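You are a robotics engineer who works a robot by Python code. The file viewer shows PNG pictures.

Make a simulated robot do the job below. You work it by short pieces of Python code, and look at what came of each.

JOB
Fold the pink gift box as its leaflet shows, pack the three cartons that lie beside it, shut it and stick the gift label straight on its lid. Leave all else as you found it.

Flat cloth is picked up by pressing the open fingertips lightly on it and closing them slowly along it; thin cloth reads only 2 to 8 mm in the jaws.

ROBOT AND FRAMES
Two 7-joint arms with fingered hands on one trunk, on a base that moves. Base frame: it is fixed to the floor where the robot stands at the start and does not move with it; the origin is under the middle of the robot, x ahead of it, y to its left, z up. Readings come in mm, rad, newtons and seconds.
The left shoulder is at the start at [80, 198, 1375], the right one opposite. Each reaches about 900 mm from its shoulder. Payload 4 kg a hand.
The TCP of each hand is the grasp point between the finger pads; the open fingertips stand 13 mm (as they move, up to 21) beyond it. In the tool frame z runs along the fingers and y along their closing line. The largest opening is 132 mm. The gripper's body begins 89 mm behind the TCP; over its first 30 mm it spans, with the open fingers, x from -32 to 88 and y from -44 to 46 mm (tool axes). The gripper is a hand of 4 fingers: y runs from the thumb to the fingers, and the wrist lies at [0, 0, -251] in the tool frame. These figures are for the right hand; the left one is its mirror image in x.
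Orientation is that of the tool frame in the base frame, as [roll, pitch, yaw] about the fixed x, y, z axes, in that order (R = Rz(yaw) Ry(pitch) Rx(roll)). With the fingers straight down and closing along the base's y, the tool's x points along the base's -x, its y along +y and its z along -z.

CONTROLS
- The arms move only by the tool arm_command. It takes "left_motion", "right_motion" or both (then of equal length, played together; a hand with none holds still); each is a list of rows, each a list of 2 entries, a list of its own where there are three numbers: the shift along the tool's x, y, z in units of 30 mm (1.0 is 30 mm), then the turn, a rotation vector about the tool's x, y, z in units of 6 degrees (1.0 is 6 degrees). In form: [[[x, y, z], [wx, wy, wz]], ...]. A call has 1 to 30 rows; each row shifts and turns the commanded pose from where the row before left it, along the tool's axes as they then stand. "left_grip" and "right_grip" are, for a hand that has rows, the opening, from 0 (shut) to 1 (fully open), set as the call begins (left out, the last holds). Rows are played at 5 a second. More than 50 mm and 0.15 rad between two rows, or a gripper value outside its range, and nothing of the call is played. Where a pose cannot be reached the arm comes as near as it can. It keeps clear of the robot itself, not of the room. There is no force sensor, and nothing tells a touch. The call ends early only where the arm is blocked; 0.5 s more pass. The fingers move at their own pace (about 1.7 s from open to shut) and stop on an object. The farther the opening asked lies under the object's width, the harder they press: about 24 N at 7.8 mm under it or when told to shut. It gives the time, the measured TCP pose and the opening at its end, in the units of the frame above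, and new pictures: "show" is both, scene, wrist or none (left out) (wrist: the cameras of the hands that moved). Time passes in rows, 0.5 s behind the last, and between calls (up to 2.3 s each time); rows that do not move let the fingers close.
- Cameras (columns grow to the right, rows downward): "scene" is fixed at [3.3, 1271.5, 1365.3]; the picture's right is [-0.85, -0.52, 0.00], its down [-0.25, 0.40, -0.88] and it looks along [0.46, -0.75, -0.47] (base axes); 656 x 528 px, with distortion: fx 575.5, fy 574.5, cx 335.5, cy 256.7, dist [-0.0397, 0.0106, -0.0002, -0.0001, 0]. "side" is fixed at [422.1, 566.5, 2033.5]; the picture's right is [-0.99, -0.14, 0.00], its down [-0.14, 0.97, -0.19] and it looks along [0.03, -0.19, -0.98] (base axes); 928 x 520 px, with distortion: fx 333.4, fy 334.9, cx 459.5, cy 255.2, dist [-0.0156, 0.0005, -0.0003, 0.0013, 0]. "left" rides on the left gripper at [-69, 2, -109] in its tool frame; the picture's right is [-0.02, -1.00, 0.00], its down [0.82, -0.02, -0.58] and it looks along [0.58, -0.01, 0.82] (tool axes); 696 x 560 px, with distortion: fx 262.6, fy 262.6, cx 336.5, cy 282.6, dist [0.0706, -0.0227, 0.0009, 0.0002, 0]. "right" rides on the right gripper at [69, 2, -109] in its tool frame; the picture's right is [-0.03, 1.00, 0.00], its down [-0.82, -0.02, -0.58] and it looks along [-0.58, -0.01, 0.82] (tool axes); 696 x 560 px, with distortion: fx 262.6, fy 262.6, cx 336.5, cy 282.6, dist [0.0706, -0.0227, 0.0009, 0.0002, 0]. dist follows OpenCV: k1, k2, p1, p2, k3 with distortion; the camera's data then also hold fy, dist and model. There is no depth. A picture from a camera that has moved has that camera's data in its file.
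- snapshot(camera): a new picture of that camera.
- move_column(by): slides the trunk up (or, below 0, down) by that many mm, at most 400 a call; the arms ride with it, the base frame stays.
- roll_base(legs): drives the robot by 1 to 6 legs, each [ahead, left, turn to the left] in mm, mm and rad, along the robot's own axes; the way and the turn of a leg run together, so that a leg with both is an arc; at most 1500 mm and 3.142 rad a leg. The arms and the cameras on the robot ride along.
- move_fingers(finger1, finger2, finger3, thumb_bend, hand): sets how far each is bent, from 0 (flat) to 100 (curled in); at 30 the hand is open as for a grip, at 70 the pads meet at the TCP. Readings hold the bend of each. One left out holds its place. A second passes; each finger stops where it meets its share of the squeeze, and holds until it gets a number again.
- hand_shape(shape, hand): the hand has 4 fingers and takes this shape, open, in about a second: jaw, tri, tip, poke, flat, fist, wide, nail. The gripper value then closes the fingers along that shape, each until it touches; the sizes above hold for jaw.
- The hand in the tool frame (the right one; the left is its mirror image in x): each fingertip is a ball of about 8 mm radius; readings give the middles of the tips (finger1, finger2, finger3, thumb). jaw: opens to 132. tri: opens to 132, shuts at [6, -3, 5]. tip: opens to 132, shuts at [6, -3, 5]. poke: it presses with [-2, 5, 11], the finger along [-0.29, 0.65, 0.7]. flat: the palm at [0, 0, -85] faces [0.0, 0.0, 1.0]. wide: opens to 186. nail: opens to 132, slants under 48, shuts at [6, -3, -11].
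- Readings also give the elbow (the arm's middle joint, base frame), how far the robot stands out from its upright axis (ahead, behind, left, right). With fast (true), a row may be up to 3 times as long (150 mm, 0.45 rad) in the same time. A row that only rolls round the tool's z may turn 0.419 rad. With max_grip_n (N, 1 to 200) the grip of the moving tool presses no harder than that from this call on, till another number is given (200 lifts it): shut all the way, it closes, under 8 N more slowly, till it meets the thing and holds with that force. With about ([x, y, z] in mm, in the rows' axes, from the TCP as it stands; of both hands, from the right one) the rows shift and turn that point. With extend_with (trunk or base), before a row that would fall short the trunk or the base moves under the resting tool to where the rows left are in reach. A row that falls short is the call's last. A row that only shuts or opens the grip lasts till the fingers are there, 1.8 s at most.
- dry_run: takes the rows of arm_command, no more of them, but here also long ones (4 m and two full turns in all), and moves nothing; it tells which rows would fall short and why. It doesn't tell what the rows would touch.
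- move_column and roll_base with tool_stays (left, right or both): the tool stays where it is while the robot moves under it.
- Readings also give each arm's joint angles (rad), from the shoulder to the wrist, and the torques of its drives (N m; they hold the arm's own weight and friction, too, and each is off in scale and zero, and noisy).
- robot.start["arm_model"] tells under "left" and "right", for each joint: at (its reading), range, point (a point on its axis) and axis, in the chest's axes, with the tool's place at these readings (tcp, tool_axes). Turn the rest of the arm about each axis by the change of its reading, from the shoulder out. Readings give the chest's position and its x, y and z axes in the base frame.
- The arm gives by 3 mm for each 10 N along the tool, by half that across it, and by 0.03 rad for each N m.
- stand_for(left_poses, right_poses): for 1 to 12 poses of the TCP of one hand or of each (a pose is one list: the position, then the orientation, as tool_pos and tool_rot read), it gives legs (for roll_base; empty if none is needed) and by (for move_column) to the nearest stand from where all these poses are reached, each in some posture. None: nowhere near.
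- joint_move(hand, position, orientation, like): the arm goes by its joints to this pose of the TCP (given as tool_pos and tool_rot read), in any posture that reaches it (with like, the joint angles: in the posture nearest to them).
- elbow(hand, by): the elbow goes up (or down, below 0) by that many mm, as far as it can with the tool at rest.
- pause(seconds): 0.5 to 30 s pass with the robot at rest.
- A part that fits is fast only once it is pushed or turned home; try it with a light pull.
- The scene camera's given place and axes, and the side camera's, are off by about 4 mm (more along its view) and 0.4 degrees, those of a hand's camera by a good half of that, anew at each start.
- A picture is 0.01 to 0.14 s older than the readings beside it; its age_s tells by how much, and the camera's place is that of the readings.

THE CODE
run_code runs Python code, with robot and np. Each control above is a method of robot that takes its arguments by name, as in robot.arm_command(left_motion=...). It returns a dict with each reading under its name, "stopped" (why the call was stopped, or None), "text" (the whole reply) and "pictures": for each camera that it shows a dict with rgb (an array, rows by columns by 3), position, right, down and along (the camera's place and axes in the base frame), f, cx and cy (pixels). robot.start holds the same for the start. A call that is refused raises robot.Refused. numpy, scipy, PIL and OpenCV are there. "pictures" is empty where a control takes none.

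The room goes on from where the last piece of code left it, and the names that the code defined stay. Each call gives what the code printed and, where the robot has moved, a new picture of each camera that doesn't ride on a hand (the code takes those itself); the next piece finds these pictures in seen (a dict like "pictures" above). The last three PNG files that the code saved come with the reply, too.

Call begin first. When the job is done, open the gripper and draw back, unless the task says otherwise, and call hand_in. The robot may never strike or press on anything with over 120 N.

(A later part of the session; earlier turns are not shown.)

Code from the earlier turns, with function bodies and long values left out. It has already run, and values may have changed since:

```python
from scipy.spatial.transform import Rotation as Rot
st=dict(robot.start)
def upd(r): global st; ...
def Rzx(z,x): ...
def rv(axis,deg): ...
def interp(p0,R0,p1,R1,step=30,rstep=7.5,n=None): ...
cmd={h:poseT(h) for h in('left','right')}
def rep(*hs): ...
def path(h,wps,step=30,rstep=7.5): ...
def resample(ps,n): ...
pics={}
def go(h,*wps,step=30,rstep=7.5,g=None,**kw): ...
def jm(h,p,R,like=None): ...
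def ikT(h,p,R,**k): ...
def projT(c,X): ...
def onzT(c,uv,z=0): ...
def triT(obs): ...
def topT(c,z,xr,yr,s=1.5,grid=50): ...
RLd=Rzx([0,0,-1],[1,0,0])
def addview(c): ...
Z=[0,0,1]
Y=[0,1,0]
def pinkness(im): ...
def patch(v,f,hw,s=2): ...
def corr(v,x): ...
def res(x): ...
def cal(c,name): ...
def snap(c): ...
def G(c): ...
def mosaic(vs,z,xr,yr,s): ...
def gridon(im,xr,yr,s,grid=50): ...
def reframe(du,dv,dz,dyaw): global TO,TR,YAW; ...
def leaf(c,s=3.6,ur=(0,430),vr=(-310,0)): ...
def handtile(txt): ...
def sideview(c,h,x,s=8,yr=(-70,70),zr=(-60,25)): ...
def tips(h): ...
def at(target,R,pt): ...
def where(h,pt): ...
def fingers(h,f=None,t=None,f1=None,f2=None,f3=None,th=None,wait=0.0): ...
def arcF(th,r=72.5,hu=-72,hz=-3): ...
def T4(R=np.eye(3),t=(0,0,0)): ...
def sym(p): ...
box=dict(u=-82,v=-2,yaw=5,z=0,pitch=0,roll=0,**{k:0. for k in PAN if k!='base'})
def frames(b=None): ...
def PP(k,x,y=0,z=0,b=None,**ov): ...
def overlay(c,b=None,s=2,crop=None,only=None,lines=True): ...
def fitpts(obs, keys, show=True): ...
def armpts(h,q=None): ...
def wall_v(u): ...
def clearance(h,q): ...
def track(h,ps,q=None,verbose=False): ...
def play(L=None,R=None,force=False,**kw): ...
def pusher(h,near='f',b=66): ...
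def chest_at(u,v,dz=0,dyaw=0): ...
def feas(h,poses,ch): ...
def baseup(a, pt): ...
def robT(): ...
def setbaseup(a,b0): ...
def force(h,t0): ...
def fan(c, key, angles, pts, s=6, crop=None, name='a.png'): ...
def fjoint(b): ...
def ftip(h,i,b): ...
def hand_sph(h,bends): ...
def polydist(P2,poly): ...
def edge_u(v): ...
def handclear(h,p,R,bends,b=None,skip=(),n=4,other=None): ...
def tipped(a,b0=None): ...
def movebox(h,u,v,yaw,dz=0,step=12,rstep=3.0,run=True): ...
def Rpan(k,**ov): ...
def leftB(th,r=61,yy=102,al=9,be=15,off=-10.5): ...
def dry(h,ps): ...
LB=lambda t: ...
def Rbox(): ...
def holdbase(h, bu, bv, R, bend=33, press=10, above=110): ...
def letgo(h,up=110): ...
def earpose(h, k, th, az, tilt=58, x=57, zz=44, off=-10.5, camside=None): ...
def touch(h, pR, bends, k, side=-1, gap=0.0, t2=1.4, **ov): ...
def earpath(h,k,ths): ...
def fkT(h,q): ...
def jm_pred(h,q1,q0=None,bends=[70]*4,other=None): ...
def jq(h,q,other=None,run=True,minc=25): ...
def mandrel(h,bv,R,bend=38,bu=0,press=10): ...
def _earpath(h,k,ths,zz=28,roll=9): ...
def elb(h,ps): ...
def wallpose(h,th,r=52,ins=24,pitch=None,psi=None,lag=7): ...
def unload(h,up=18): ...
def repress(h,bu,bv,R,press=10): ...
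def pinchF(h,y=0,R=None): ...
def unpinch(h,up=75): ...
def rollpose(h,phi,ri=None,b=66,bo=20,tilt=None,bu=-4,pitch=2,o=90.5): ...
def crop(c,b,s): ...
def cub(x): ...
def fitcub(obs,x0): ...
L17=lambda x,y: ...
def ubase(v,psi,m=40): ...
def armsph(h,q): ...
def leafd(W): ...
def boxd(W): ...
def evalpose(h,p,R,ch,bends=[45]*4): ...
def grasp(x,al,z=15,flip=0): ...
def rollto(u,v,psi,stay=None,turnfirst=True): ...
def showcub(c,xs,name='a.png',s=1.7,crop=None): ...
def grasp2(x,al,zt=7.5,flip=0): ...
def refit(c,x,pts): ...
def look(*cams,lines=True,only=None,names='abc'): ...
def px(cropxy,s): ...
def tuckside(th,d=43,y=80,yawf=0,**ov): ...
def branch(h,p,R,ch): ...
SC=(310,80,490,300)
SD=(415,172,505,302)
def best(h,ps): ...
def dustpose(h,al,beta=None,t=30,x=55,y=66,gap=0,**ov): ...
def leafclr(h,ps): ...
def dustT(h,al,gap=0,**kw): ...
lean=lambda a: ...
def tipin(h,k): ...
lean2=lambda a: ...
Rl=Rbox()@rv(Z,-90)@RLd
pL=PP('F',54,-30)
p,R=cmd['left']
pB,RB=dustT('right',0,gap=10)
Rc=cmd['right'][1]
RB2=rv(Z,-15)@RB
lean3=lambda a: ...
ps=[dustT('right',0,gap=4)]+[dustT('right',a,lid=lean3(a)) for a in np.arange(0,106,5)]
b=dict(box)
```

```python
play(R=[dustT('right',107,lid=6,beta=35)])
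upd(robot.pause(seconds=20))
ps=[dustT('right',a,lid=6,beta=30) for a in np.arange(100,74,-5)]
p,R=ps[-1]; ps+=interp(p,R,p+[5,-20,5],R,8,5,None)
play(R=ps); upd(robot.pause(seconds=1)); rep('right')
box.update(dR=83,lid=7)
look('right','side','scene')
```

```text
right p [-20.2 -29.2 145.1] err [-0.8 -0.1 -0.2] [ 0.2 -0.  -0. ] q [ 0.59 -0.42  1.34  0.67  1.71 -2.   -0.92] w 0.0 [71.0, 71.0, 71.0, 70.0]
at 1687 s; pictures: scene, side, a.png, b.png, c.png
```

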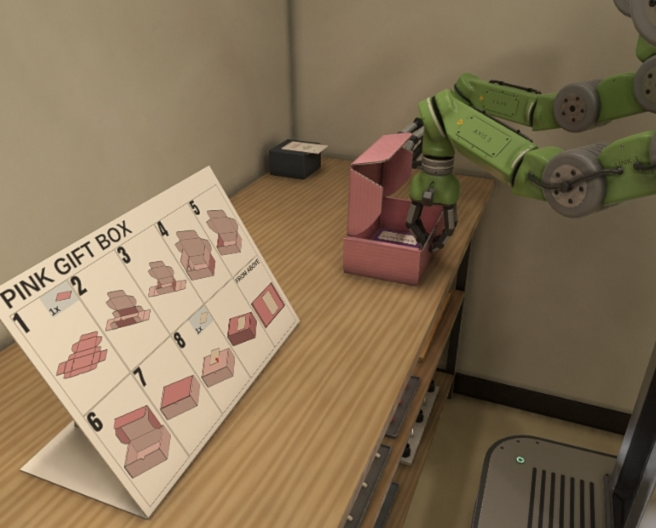

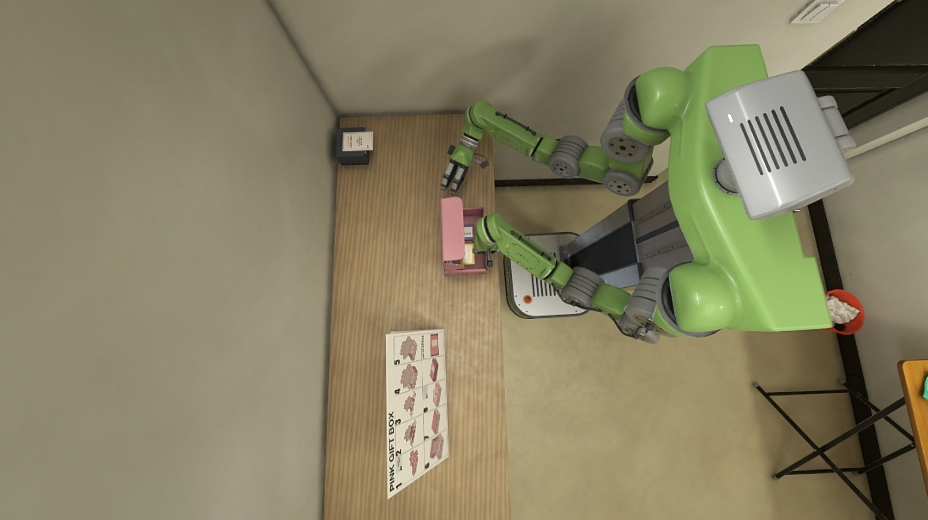

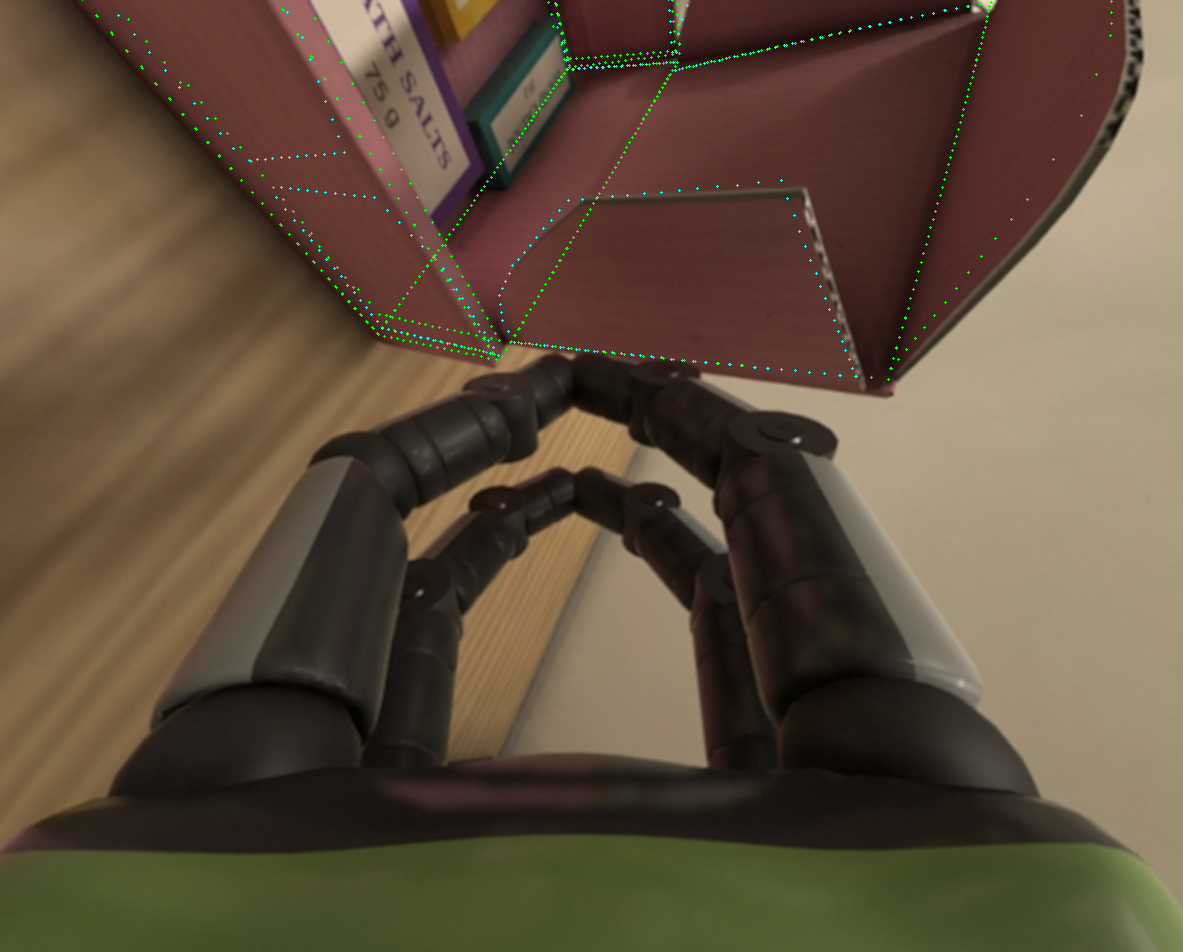

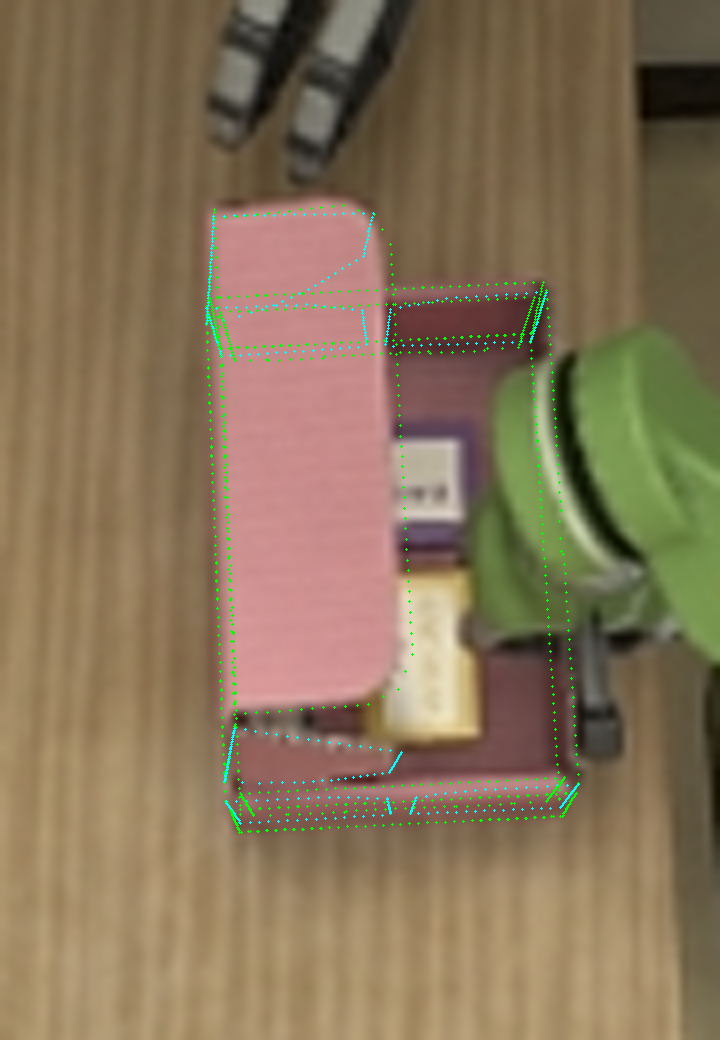

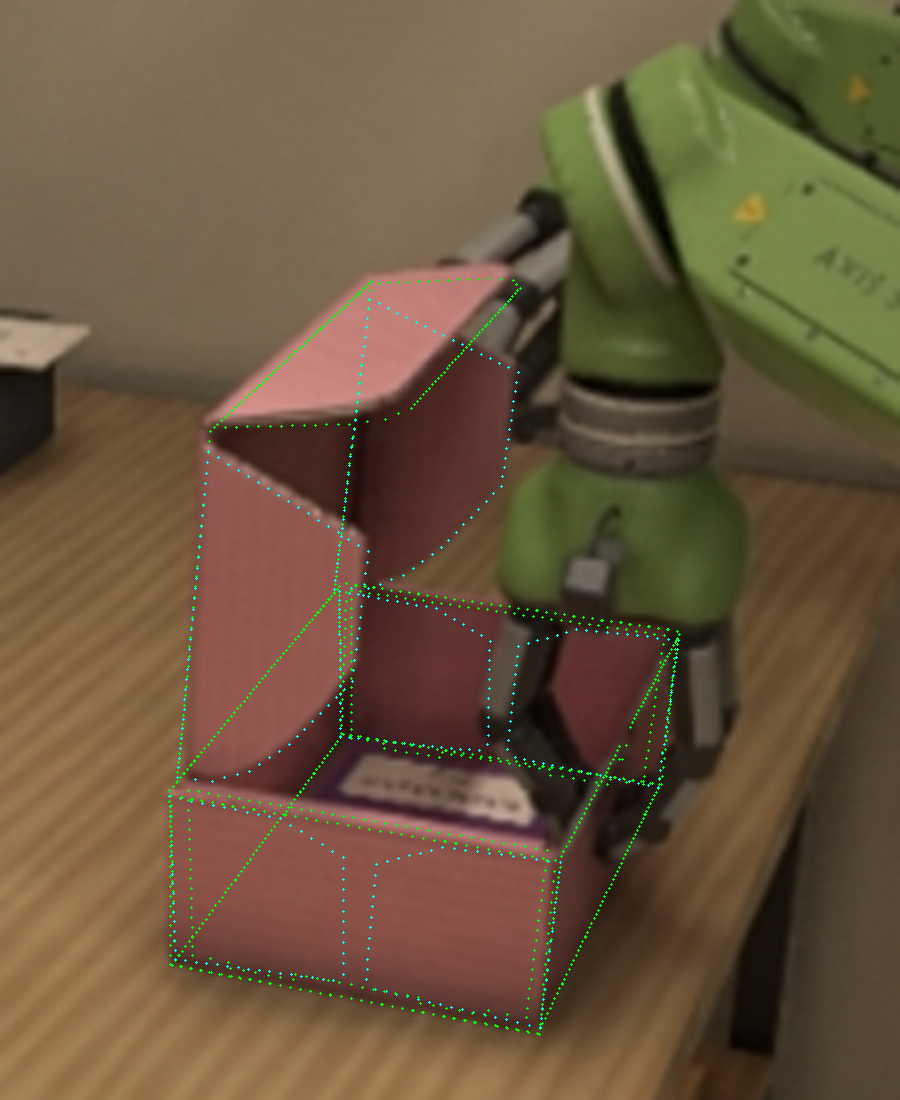

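```python
cr=pics['right']; sc=pics['scene']; sd=pics['side']
S5=px(SC[:2],5); S8=px(SD[:2],8)
print('crease R',triT([(cr,L17(891,391)),(sc,S5(367,279))]))
print('crease L',triT([(sd,S8(226,711)),(sc,S5(207,422))]))
print('crease R2',triT([(sd,S8(212,209)),(sc,S5(367,279))]))
print('dR tip top',triT([(cr,L17(804,191)),(sc,S5(512,360))]), PP('dR',67,115))
print('dR tip low',triT([(cr,L17(578,203)),(sc,S5(502,487))]), PP('dR',67,63))
print('dR root top',PP('dR',0,137), PP('lid',145,-104), PP('lid',145,104))
print('dL tip top',triT([(sd,S8(388,757)),(sc,S5(362,540))]), PP('dL',67,-115))
fitpts([(cr,'dR',(67,115),L17(804,191)),(cr,'dR',(67,63),L17(578,203)),(cr,'dR',(0,137),L17(865,388)),(sc,'dR',(67,115),S5(512,360)),(sc,'dR',(67,63),S5(502,487)),(sc,'dL',(67,-115),S5(362,540)),(sc,'dL',(67,-63),S5(354,668)),(sd,'dL',(67,-115),S8(388,757))],['lid','dR','dL'])
```

```text
crease R (array([  7.5 ,  27.58, 220.46]), array([1., 1.]))
crease L (array([  9.08, 232.18, 220.65]), array([0., 0.]))
crease R2 (array([  6.24,  29.92, 220.19]), array([0.6, 0.6]))
dR tip top (array([-56.37,  21.95, 189.18]), array([0.1, 0.1])) [-59.03  21.52 184.36]
dR tip low (array([-54.58,  22.78, 133.45]), array([1.7, 1.7])) [-54.95  21.5  132.52]
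dR root top [  5.58  29.35 211.51] [  4.95  29.35 219.48] [  6.04 237.35 219.48]
dL tip top (array([-54.19, 247.83, 188.82]), array([1.6, 1.6])) [-57.86 245.85 184.36]
{'lid': 4.8, 'dR': 85.2, 'dL': 85.0} [-4.9  0.2  2.8 -1.2 -7.5 -0.6 -0.9  1.2 -1.4 -1.2 -0.5  0.1 -1.1  0.6  0.3 -1.4]
at 1687 s; pictures: none, as the robot has not moved
```

```python
box.update(lid=5.5,tuck=75.5,dL=83,dR=84)
def holdside(t=50,bu=15,bv=-115.3,z=85.2):
    tt=np.radians(t); R=Rbox()@Rzx([0,np.cos(tt),-np.sin(tt)],[-1,0,0])
    ys=np.sign(R[2,1]); return at(PP('base',bu,bv,z),R,[0,8*ys,5])
pH,RH=holdside(); print(pH,best('right',[(pH,RH)]))
for lid in (5,20,35,50,65,92):
    b=dict(box); b.update(lid=lid,dR=87,dL=87,tuck=75 if lid<60 else 100 if lid<80 else 88)
    print(lid,handclear('right',pH,RH,[70]*4,b=b))
b2y=lambda b: 74-(b-30)*1.65   # tip y for bend 30..70
y2b=lambda y: 30+(74-y)/1.65
def lidhand(lid,tilt,hy,xr,v=-10,gap=0,**ov):
    R=Rbox()@rv(Y,-tilt)@rv(Z,-90)@RLd
    return at(PP('lid',xr,v,-9.4-gap,lid=lid,**ov),R,[0,-hy,5])
for lid,tilt,hy,xr in [(5.5,0,60,113),(20,0,60,111),(35,0,60,109),(54,0,60,106),(54,0,50,106)]:
    p,R=lidhand(lid,tilt,hy,xr); b=dict(box); b['lid']=lid
    print(lid,p.round(),R[:,2].round(2),handclear('left',p,R,[y2b(hy)]*4,b=b,other=(pH,RH,[70]*4),n=5),best('left',[(p,R)]))
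print(robT())
```

```text
[-46.35   8.98  83.89] [0.49]
5 [(-5, 'dR', 'f1l2'), (0, 'sR', 'tip0'), (1, 'oR', 'tip3'), (3, 'iR', 'tip0')]
20 [(-5, 'dR', 'f0l1'), (0, 'sR', 'tip0'), (1, 'oR', 'tip3'), (3, 'iR', 'tip0')]
35 [(-5, 'dR', 'f0l2'), (0, 'sR', 'tip0'), (1, 'oR', 'tip3'), (3, 'iR', 'tip0')]
50 [(-4, 'dR', 'f0l2'), (-1, 'lid', 'f1l1'), (0, 'sR', 'tip0'), (1, 'oR', 'tip3')]
65 [(-3, 'dR', 'f0l2'), (0, 'lid', 'f1l2'), (0, 'sR', 'tip0'), (1, 'oR', 'tip3')]
92 [(0, 'sR', 'tip0'), (1, 'oR', 'tip3'), (3, 'iR', 'tip0'), (5, 'dR', 'tip0')]
5.5 [-40. 124. 193.] [ 0.  0. -1.] [(-1, 'lid', 'tip3'), (3, 'tuck', 'f3l1'), (68, 'dR', 'f2l1'), (88, 'dL', 'f3l1'), (91, 'other:f0l1', 'tip1')] [0.29]
20 [-68. 124. 189.] [ 0.  0. -1.] [(-1, 'lid', 'tip3'), (12, 'tuck', 'f3l1'), (69, 'dR', 'f2l2'), (85, 'other:f1l1', 'tip2'), (88, 'dL', 'f3l2')] [0.29]
35 [-94. 124. 177.] [ 0.  0. -1.] [(-1, 'lid', 'tip3'), (17, 'tuck', 'tip0'), (69, 'dR', 'tip2'), (79, 'other:f1l1', 'tip2'), (88, 'dL', 'tip3')] [0.29]
54 [-120.  124.  153.] [ 0.  0. -1.] [(-1, 'lid', 'tip3'), (27, 'tuck', 'tip0'), (69, 'dR', 'tip2'), (74, 'other:f0l1', 'tip2'), (75, 'F', 'tip1')] [0.29]
54 [-110.  124.  153.] [ 0.  0. -1.] [(-1, 'lid', 'tip3'), (15, 'tuck', 'tip1'), (67, 'F', 'tip1'), (69, 'dR', 'tip2'), (74, 'other:f0l1', 'tip2')] [0.29]
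(array([-541. ,  200.1]), np.float64(-0.0), -46.200000000000045)
at 1687 s; pictures: none, as the robot has not moved
```

```python
def holdside(t=30,hy=13,bu=10,bv=-115.6,z=85.2):
    tt=np.radians(t); R=Rbox()@Rzx([0,np.cos(tt),-np.sin(tt)],[-1,0,0])
    ys=np.sign(R[2,1]); return at(PP('base',bu,bv,z),R,[0,hy*ys,5])
for t,hy in((35,13),(30,13),(25,15)):
  pH,RH=holdside(t,hy); print(t,pH.round(1),best('right',[(pH,RH)]),track('right',[(pH,RH)])[0])
  for lid,a in ((5,84),(20,84),(35,86),(50,87),(65,88)):
    b=dict(box); b.update(lid=lid,dR=a,dL=87,tuck=75 if lid<60 else 100 if lid<80 else 88)
    print('  ',lid,handclear('right',pH,RH,[y2b(hy)]*4,b=b,skip=['sR','iR']))
```

```text
35 [-51.4   6.5  77.4] [0.43] {'side': 163, 'back': 420, 'table': 137, 'leaf': 570}
   5 [(-1, 'dR', 'f1l2'), (2, 'oR', 'tip1'), (6, 'eBR', 'tip1'), (9, 'eFR', 'tip3')]
   20 [(-2, 'dR', 'f1l2'), (2, 'oR', 'tip1'), (6, 'eBR', 'tip1'), (9, 'eFR', 'tip3')]
   35 [(-2, 'dR', 'f0l2'), (2, 'oR', 'tip1'), (6, 'eBR', 'tip1'), (9, 'eFR', 'tip3')]
   50 [(-1, 'dR', 'tip0'), (2, 'oR', 'tip1'), (6, 'eBR', 'tip1'), (9, 'eFR', 'tip3')]
   65 [(0, 'dR', 'tip0'), (2, 'oR', 'tip1'), (4, 'lid', 'f1l2'), (6, 'eBR', 'tip1')]
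30 [-51.4   7.2  76.4] [0.4] {'side': 152, 'back': 419, 'table': 123, 'leaf': 573}
   5 [(1, 'dR', 'f1l2'), (2, 'oR', 'tip1'), (6, 'eBR', 'tip2'), (6, 'eFR', 'tip3')]
   20 [(-2, 'dR', 'tip1'), (2, 'oR', 'tip1'), (6, 'eBR', 'tip2'), (6, 'eFR', 'tip3')]
   35 [(-2, 'dR', 'f0l2'), (2, 'oR', 'tip1'), (6, 'eBR', 'tip2'), (6, 'eFR', 'tip3')]
   50 [(-1, 'dR', 'tip0'), (2, 'oR', 'tip1'), (6, 'eBR', 'tip2'), (6, 'eFR', 'tip3')]
   65 [(0, 'dR', 'tip0'), (2, 'oR', 'tip1'), (6, 'eBR', 'tip2'), (6, 'eFR', 'tip3')]
25 [-51.4   7.2  73.7] [0.4] {'side': 142, 'back': 419, 'table': 106, 'leaf': 576}
   5 [(2, 'dR', 'f1l2'), (2, 'oR', 'tip1'), (6, 'eBR', 'tip2'), (6, 'eFR', 'tip3')]
   20 [(-2, 'dR', 'tip1'), (2, 'oR', 'tip1'), (6, 'eBR', 'tip2'), (6, 'eFR', 'tip3')]
   35 [(-2, 'dR', 'tip0'), (2, 'oR', 'tip1'), (6, 'eBR', 'tip2'), (6, 'eFR', 'tip3')]
   50 [(-1, 'dR', 'tip0'), (2, 'oR', 'tip1'), (6, 'eBR', 'tip2'), (6, 'eFR', 'tip3')]
   65 [(0, 'dR', 'tip0'), (2, 'oR', 'tip1'), (6, 'eBR', 'tip2'), (6, 'eFR', 'tip3')]
at 1687 s; pictures: none, as the robot has not moved
```

```python
pH,RH=holdside(32,14,bu=-8,bv=-117.5)
ps=path('right',[(pH+[0,-30,40],RH),(pH+[0,-4,12],RH)],15,6)
print(track('right',ps),elb('right',ps),min(handclear('right',p,R,[66]*4,n=1,other=(*cmd['left'],[70]*4))[0] for p,R in ps))
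play(R=ps,rg=12/132); rep('right'); print(st['right_fingertips'])
look('right','side','scene')
```

```text
({'side': 122, 'back': 437, 'table': 140, 'leaf': 584}, array([ 0.51, -0.11,  1.2 ,  0.29,  1.8 , -2.4 , -1.11])) [np.float64(-0.38), np.float64(-0.31), np.float64(-0.24), np.float64(-0.18), np.float64(-0.11), np.float64(-0.06), np.float64(-0.06), np.float64(-0.06), np.float64(-0.05)] (7, 'dR', 'f1l2')
right p [-68.5   0.4  87.3] err [ 0.9 -0.2 -0.7] [ 0.1 -0.1  0.2] q [ 0.51 -0.09  1.11  0.38  1.83 -2.43 -1.07] w 11.6 [66.0, 67.0, 66.0, 66.0]
[[18.2, 14.1, 5.1], [-18.2, 13.3, 5.5], [-18.2, -14.1, 5.4], [17.5, -13.7, 4.7]]
at 1689 s; pictures: scene, side, a.png, b.png, c.png
```

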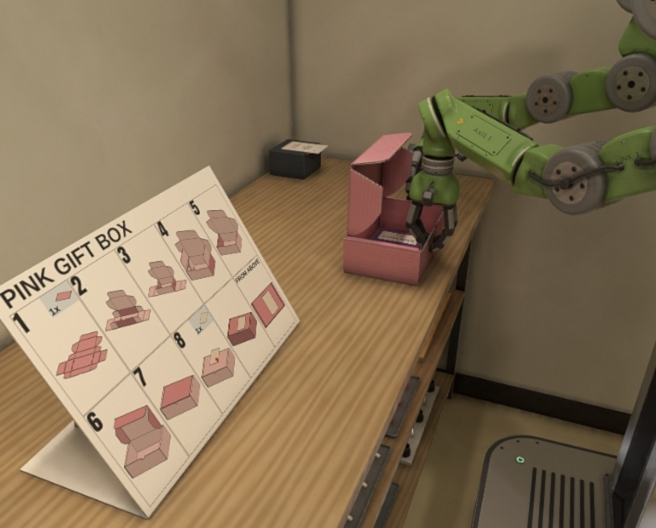

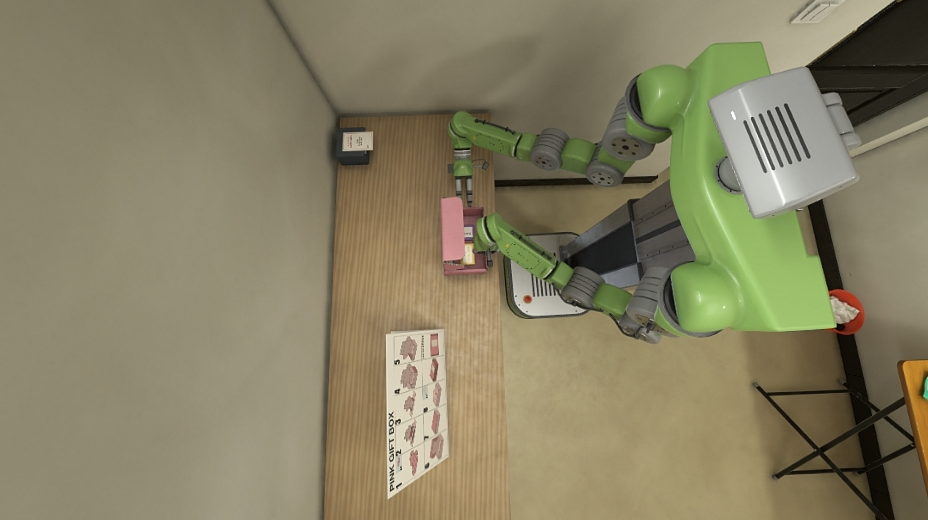

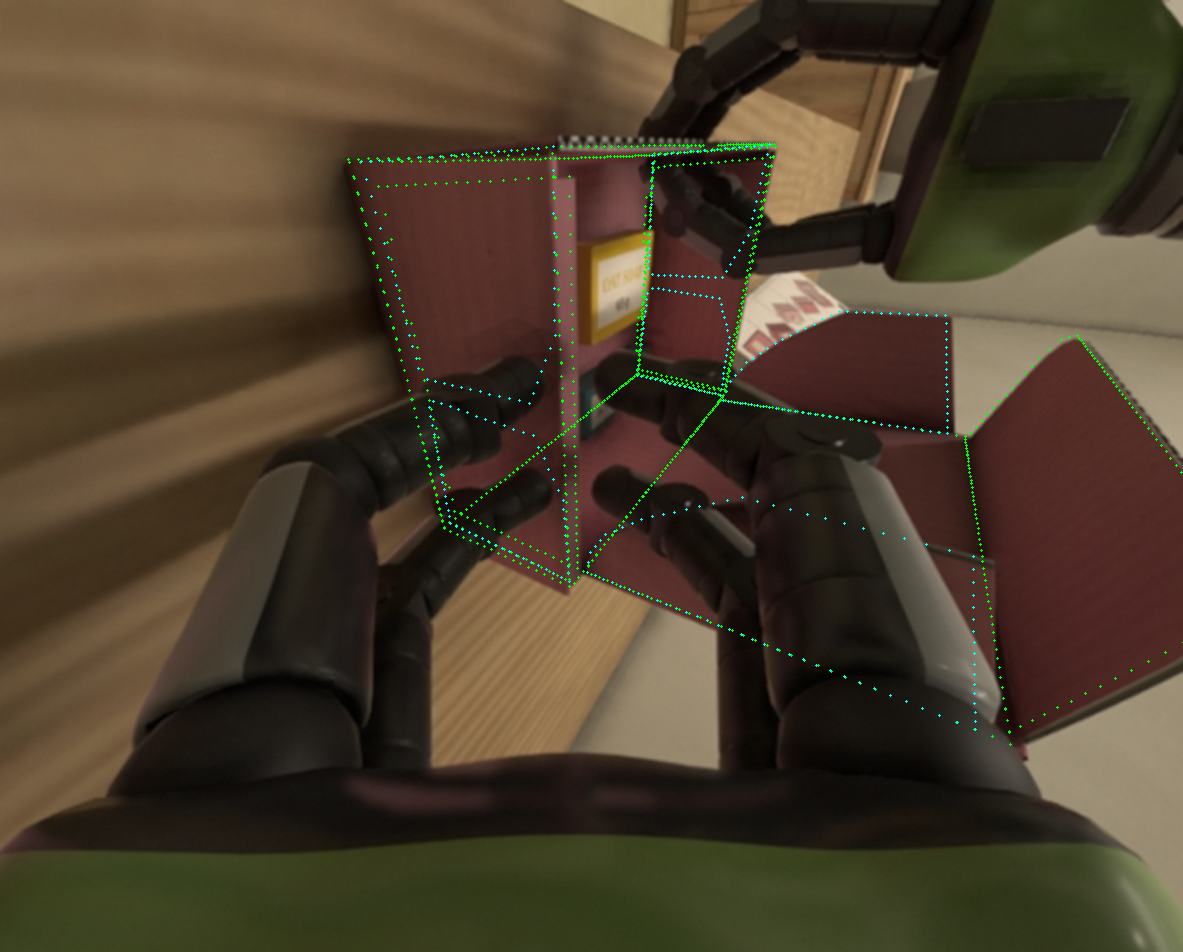

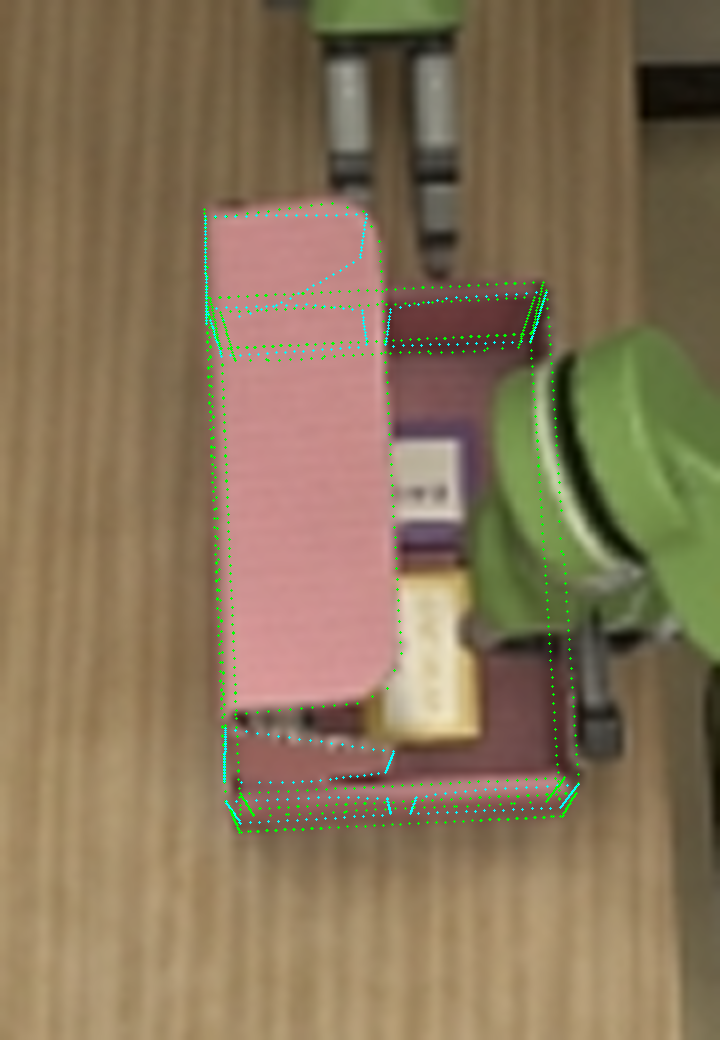

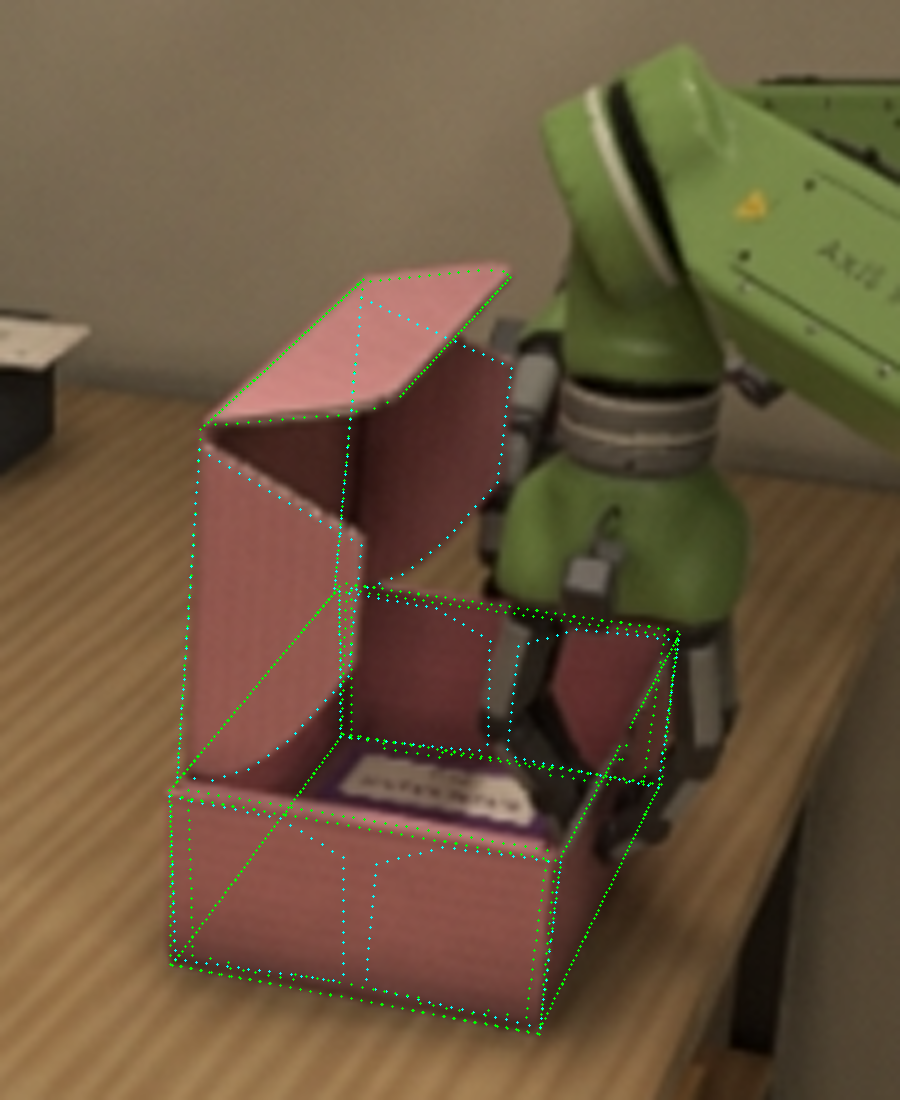

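```python
box['v']=132.4
pH,RH=holdside(32,14,bu=-8,bv=-117.3)
go('right',(pH+[0,0,3],RH),step=4); rep('right'); T0=np.array(st['right_joint torques'])
go('right',(pH+[0,1,-5],RH),step=2); rep('right'); print(np.array(st['right_joint torques'])-T0, st['right_fingertips'])
p,R=cmd['left']; go('left',(p+[0,0,5],R),step=2); unpinch('left',up=60); rep()
look('right','side','scene')
```

```text
right p [-71.    3.1  79.8] err [-1.7 -0.4  0.8] [ 0.2 -0.1  0.1] q [ 0.51 -0.08  1.08  0.39  1.81 -2.4  -1.1 ] w 11.6 [66.0, 67.0, 66.0, 66.0]
right p [-68.    2.   72.2] err [ 1.4 -2.5  1.2] [ 0.3 -0.2 -0.1] q [ 0.51 -0.07  1.04  0.39  1.79 -2.38 -1.13] w 11.7 [65.0, 65.0, 66.0, 66.0]
[ 0.06 -1.22 -1.45 -1.01 -0.74 -0.4   0.06] [[17.9, 14.6, 7.2], [-17.5, 15.3, 5.9], [-18.2, -14.1, 5.4], [17.5, -13.7, 4.7]]
left p [-135.   160.5  114.4] err [ 1.8 -3.6  0.4] [-0.1 -0.  -0. ] q [-0.64 -0.39  1.35  0.91  0.9  -2.38 -1.62] w 39.0 [58.0, 58.0, 58.0, 58.0]
right p [-67.    3.3  73.5] err [ 2.3 -1.2  2.5] [ 0.5 -0.2  0.2] q [ 0.51 -0.06  1.04  0.39  1.8  -2.38 -1.13] w 12.3 [66.0, 67.0, 66.0, 66.0]
at 1696 s; pictures: scene, side, a.png, b.png, c.png
```

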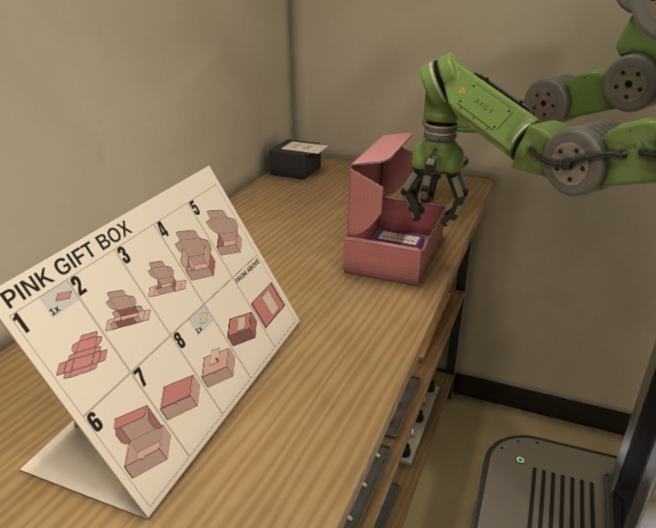

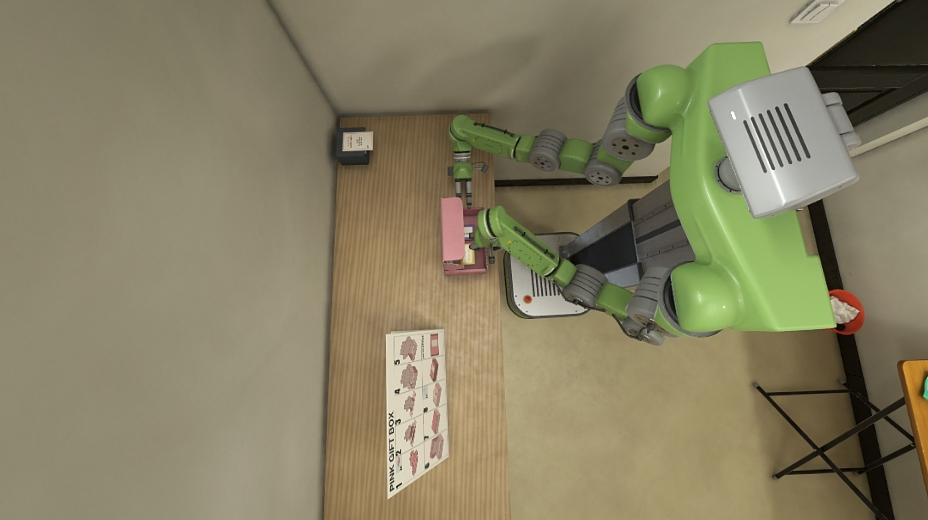

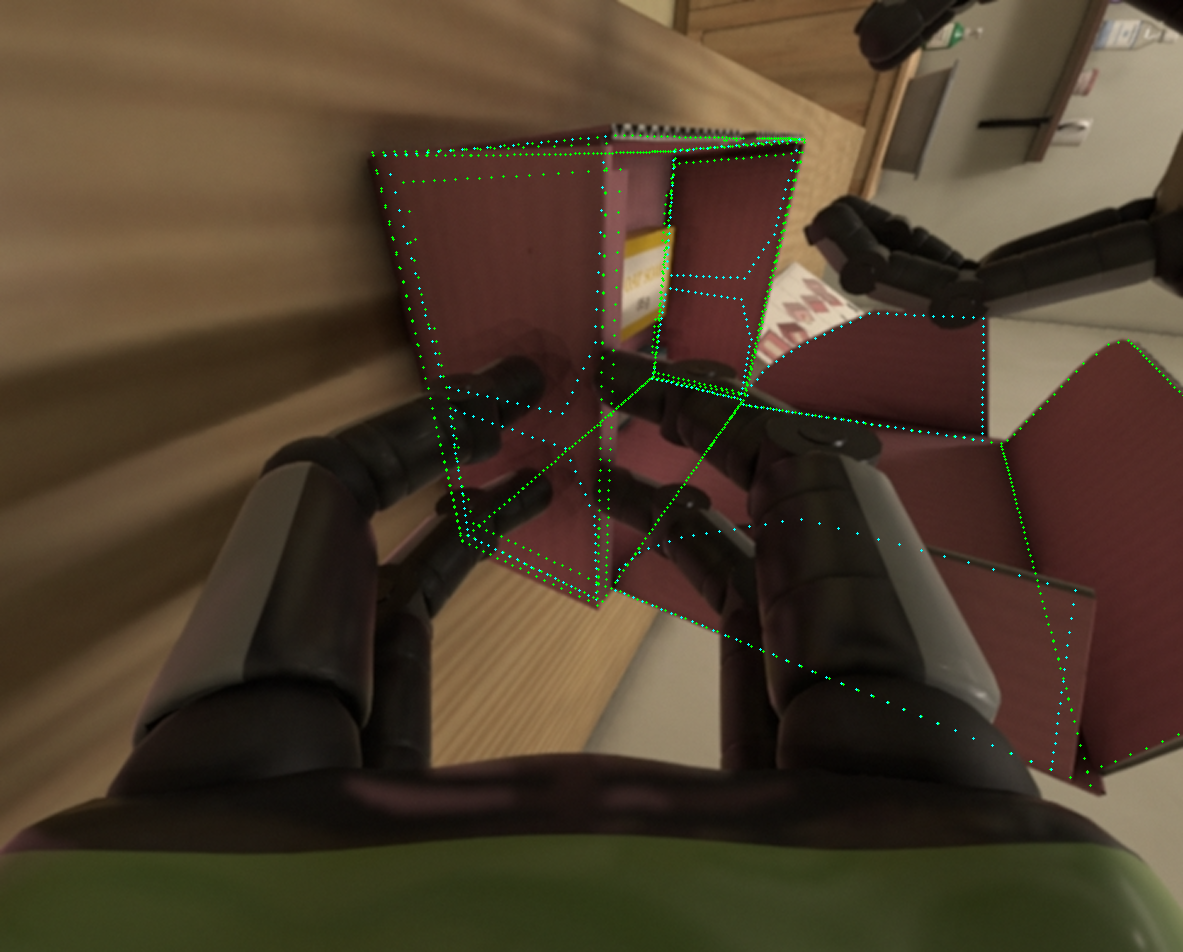

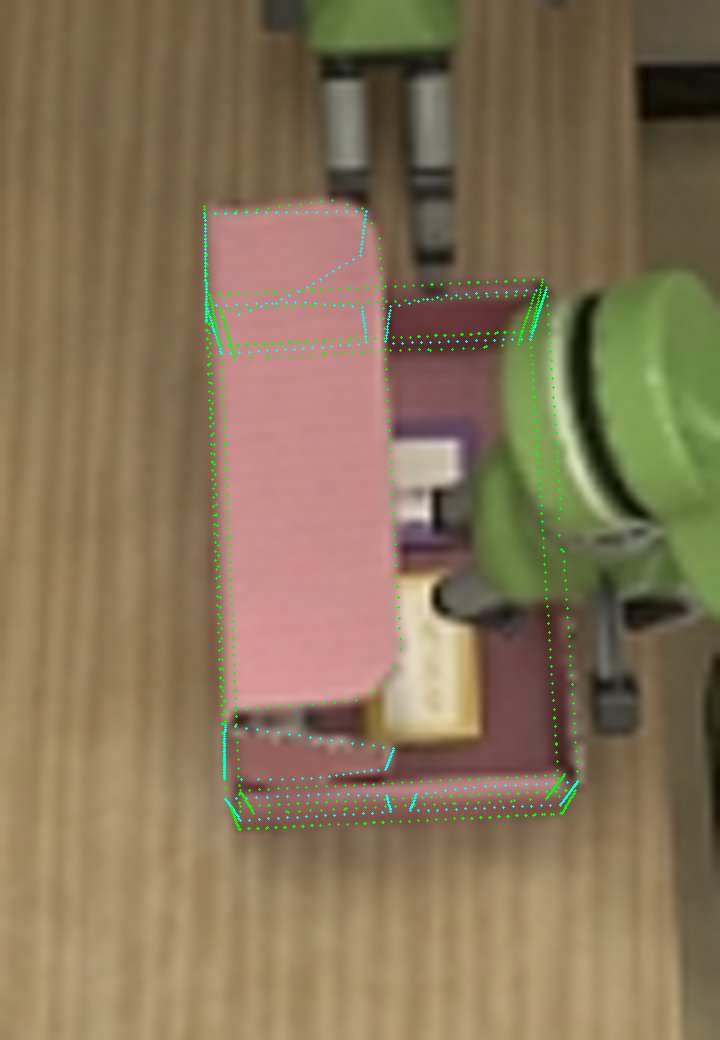

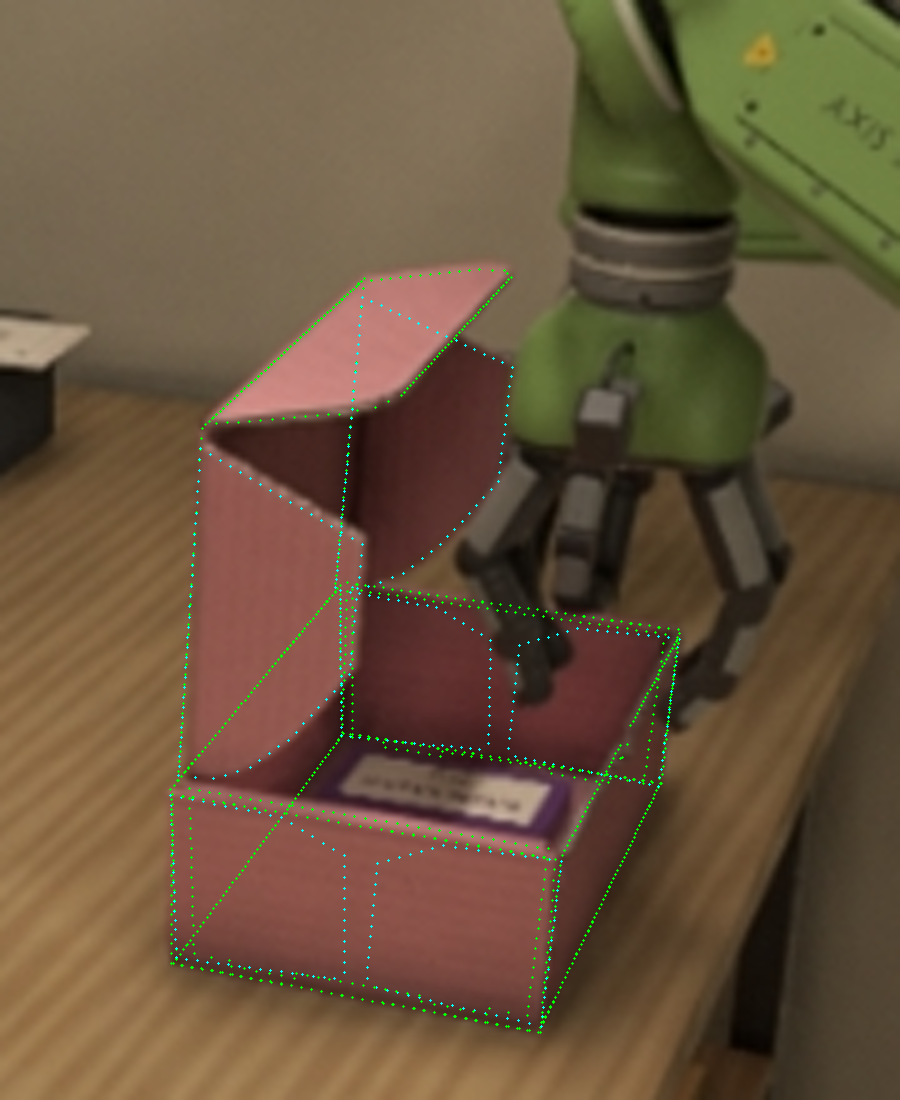

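```python
pS,RS=lidhand(5.5,0,62,112,v=-5,gap=9)
ps=path('left',[([-150,230,120],RS),([-140,300,150],RS),([-80,310,pS[2]],RS),([pS[0],305,pS[2]],RS)],25,6)
ps2=interp(*ps[-1],pS,RS,15,5,None)
print(pS,track('left',ps+ps2),elb('left',ps+ps2),best('left',ps+ps2))
print([handclear('left',p,R,[58]*4,n=1)[0] for p,R in ps],[handclear('left',p,R,[y2b(62)]*4,n=1)[0] for p,R in ps2]); print(leafclr('left',ps+ps2))
dry('left',(ps+ps2)[:30])
```

```text
[-32.64 127.25 192.74] ({'side': 490, 'back': 408, 'table': 253, 'leaf': 352}, array([-0.57,  0.24,  1.01,  0.75,  1.11, -2.66, -1.47])) [np.float64(-0.51), np.float64(-0.6), np.float64(-0.69), np.float64(-0.74), np.float64(-0.69), np.float64(-0.74), np.float64(-0.78), np.float64(-0.62), np.float64(-0.55), np.float64(-0.46), np.float64(-0.31), np.float64(-0.17), np.float64(-0.15), np.float64(-0.13), np.float64(-0.11), np.float64(-0.08), np.float64(-0.05), np.float64(-0.01), np.float64(0.02), np.float64(0.06), np.float64(0.1), np.float64(0.14), np.float64(0.19), np.float64(0.24)] [0.29, 0.29, 0.29, 0.29, 0.24, 0.18, 0.12, 0.04, -0.02, None, 0.04, 0.14, 0.16, 0.18, 0.2, 0.23, 0.25, 0.29, 0.29, 0.29, 0.29, 0.29, 0.29, 0.32]
[(34, 'tuck', 'palm'), (31, 'sL', 'tip3'), (30, 'sL', 'tip3'), (33, 'dL', 'f2l1'), (27, 'dL', 'f2l1'), (29, 'dL', 'f2l1'), (39, 'dL', 'f2l1'), (34, 'dL', 'f2l1'), (34, 'dL', 'f2l1'), (37, 'dL', 'tip2'), (38, 'dL', 'tip2'), (33, 'dL', 'tip1')] [(30, 'dL', 'tip2'), (18, 'dL', 'tip2'), (9, 'dL', 'tip2'), (8, 'lid', 'tip2'), (8, 'lid', 'tip2'), (8, 'lid', 'tip3'), (8, 'lid', 'tip3'), (8, 'lid', 'tip3'), (8, 'lid', 'tip3'), (8, 'lid', 'tip3'), (8, 'lid', 'tip3'), (8, 'lid', 'tip3')]
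[(343, 59), (333, 64), (323, 70), (315, 76), (307, 85), (300, 94), (294, 106), (283, 107), (272, 113), None, (244, 118), (227, 117), (235, 111), (243, 106), (252, 102), (261, 100), (271, 99), (281, 99), (291, 99), (302, 99), (313, 99), (324, 99), (335, 99), (347, 99)]
every row is in reach
at 1696 s; pictures: scene, side
```

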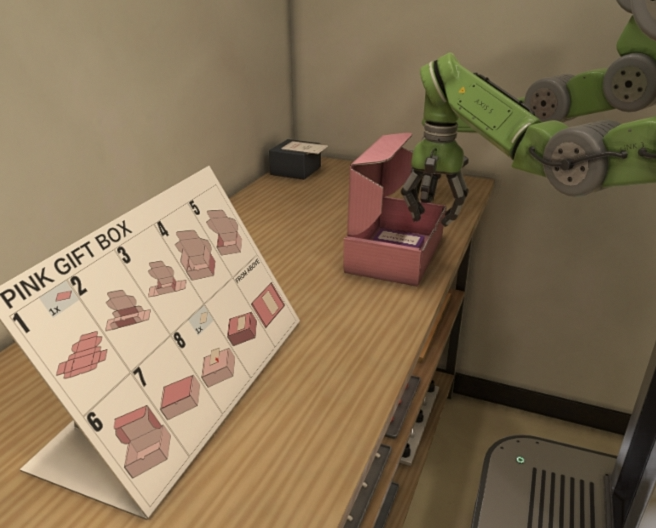

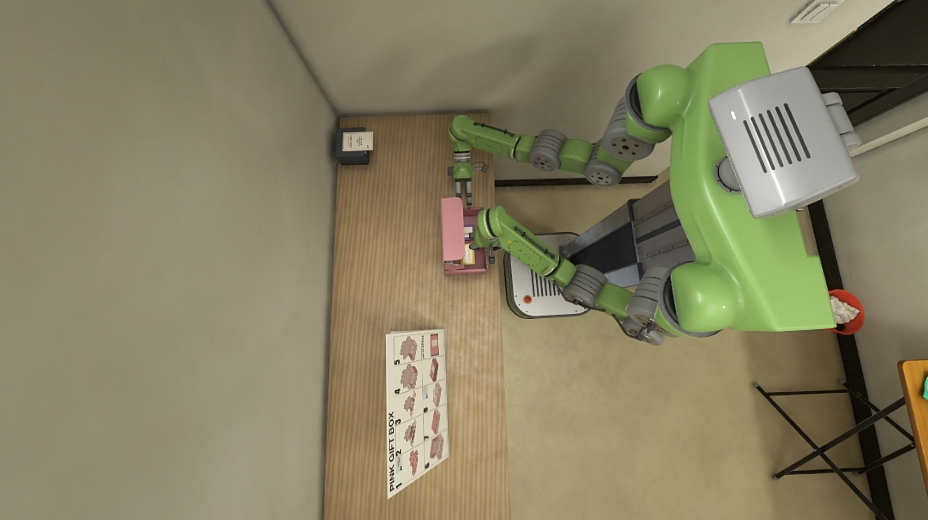

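```python
ps=path('left',[([-148,230,118],RS),([-135,300,125],RS),([-60,310,150],RS),([pS[0],305,pS[2]],RS)],25,6)
print(best('left',ps),min(handclear('left',p,R,[58]*4,n=1)[0] for p,R in ps))
play(L=ps); play(L=[cmd['left']],lg=2*(62-8)/132); rep(); print(st['left_fingertips'])
look('left',names='c')
go('left',(pS,RS),step=15); rep()
look('left','scene')
```

```text
[0.29, 0.29, 0.29, 0.29, 0.29, 0.29, 0.29, 0.29, 0.29, 0.29, 0.24, 0.19, 0.14] (25, 'dL', 'f2l1')
left p [-32.7 302.4 193.3] err [-0.1 -2.6  0.6] [-0.1  0.  -0. ] q [-0.22 -0.2   1.48  0.7   1.08 -2.62 -1.85] w 107.8 [37.0, 38.0, 38.0, 38.0]
right p [-67.8   0.8  72.4] err [ 1.5 -3.7  1.4] [ 0.5 -0.   0.1] q [ 0.51 -0.06  1.04  0.39  1.8  -2.39 -1.13] w 11.7 [66.0, 66.0, 66.0, 66.0]
[[-17.9, 62.0, 4.9], [17.5, 60.8, 5.3], [18.1, -60.8, 6.2], [-18.3, -62.1, 5.6]]
left p [-31.9 125.2 193.2] err [ 0.8 -2.1  0.5] [-0.1  0.  -0. ] q [-0.57  0.19  1.24  0.49  0.96 -2.47 -1.61] w 107.8 [37.0, 38.0, 38.0, 38.0]
right p [-67.9   1.1  72.4] err [ 1.5 -3.4  1.4] [ 0.5 -0.1  0.1] q [ 0.51 -0.07  1.06  0.39  1.8  -2.39 -1.11] w 12.1 [66.0, 67.0, 66.0, 66.0]
at 1704 s; pictures: scene, side, c.png, a.png, b.png
```

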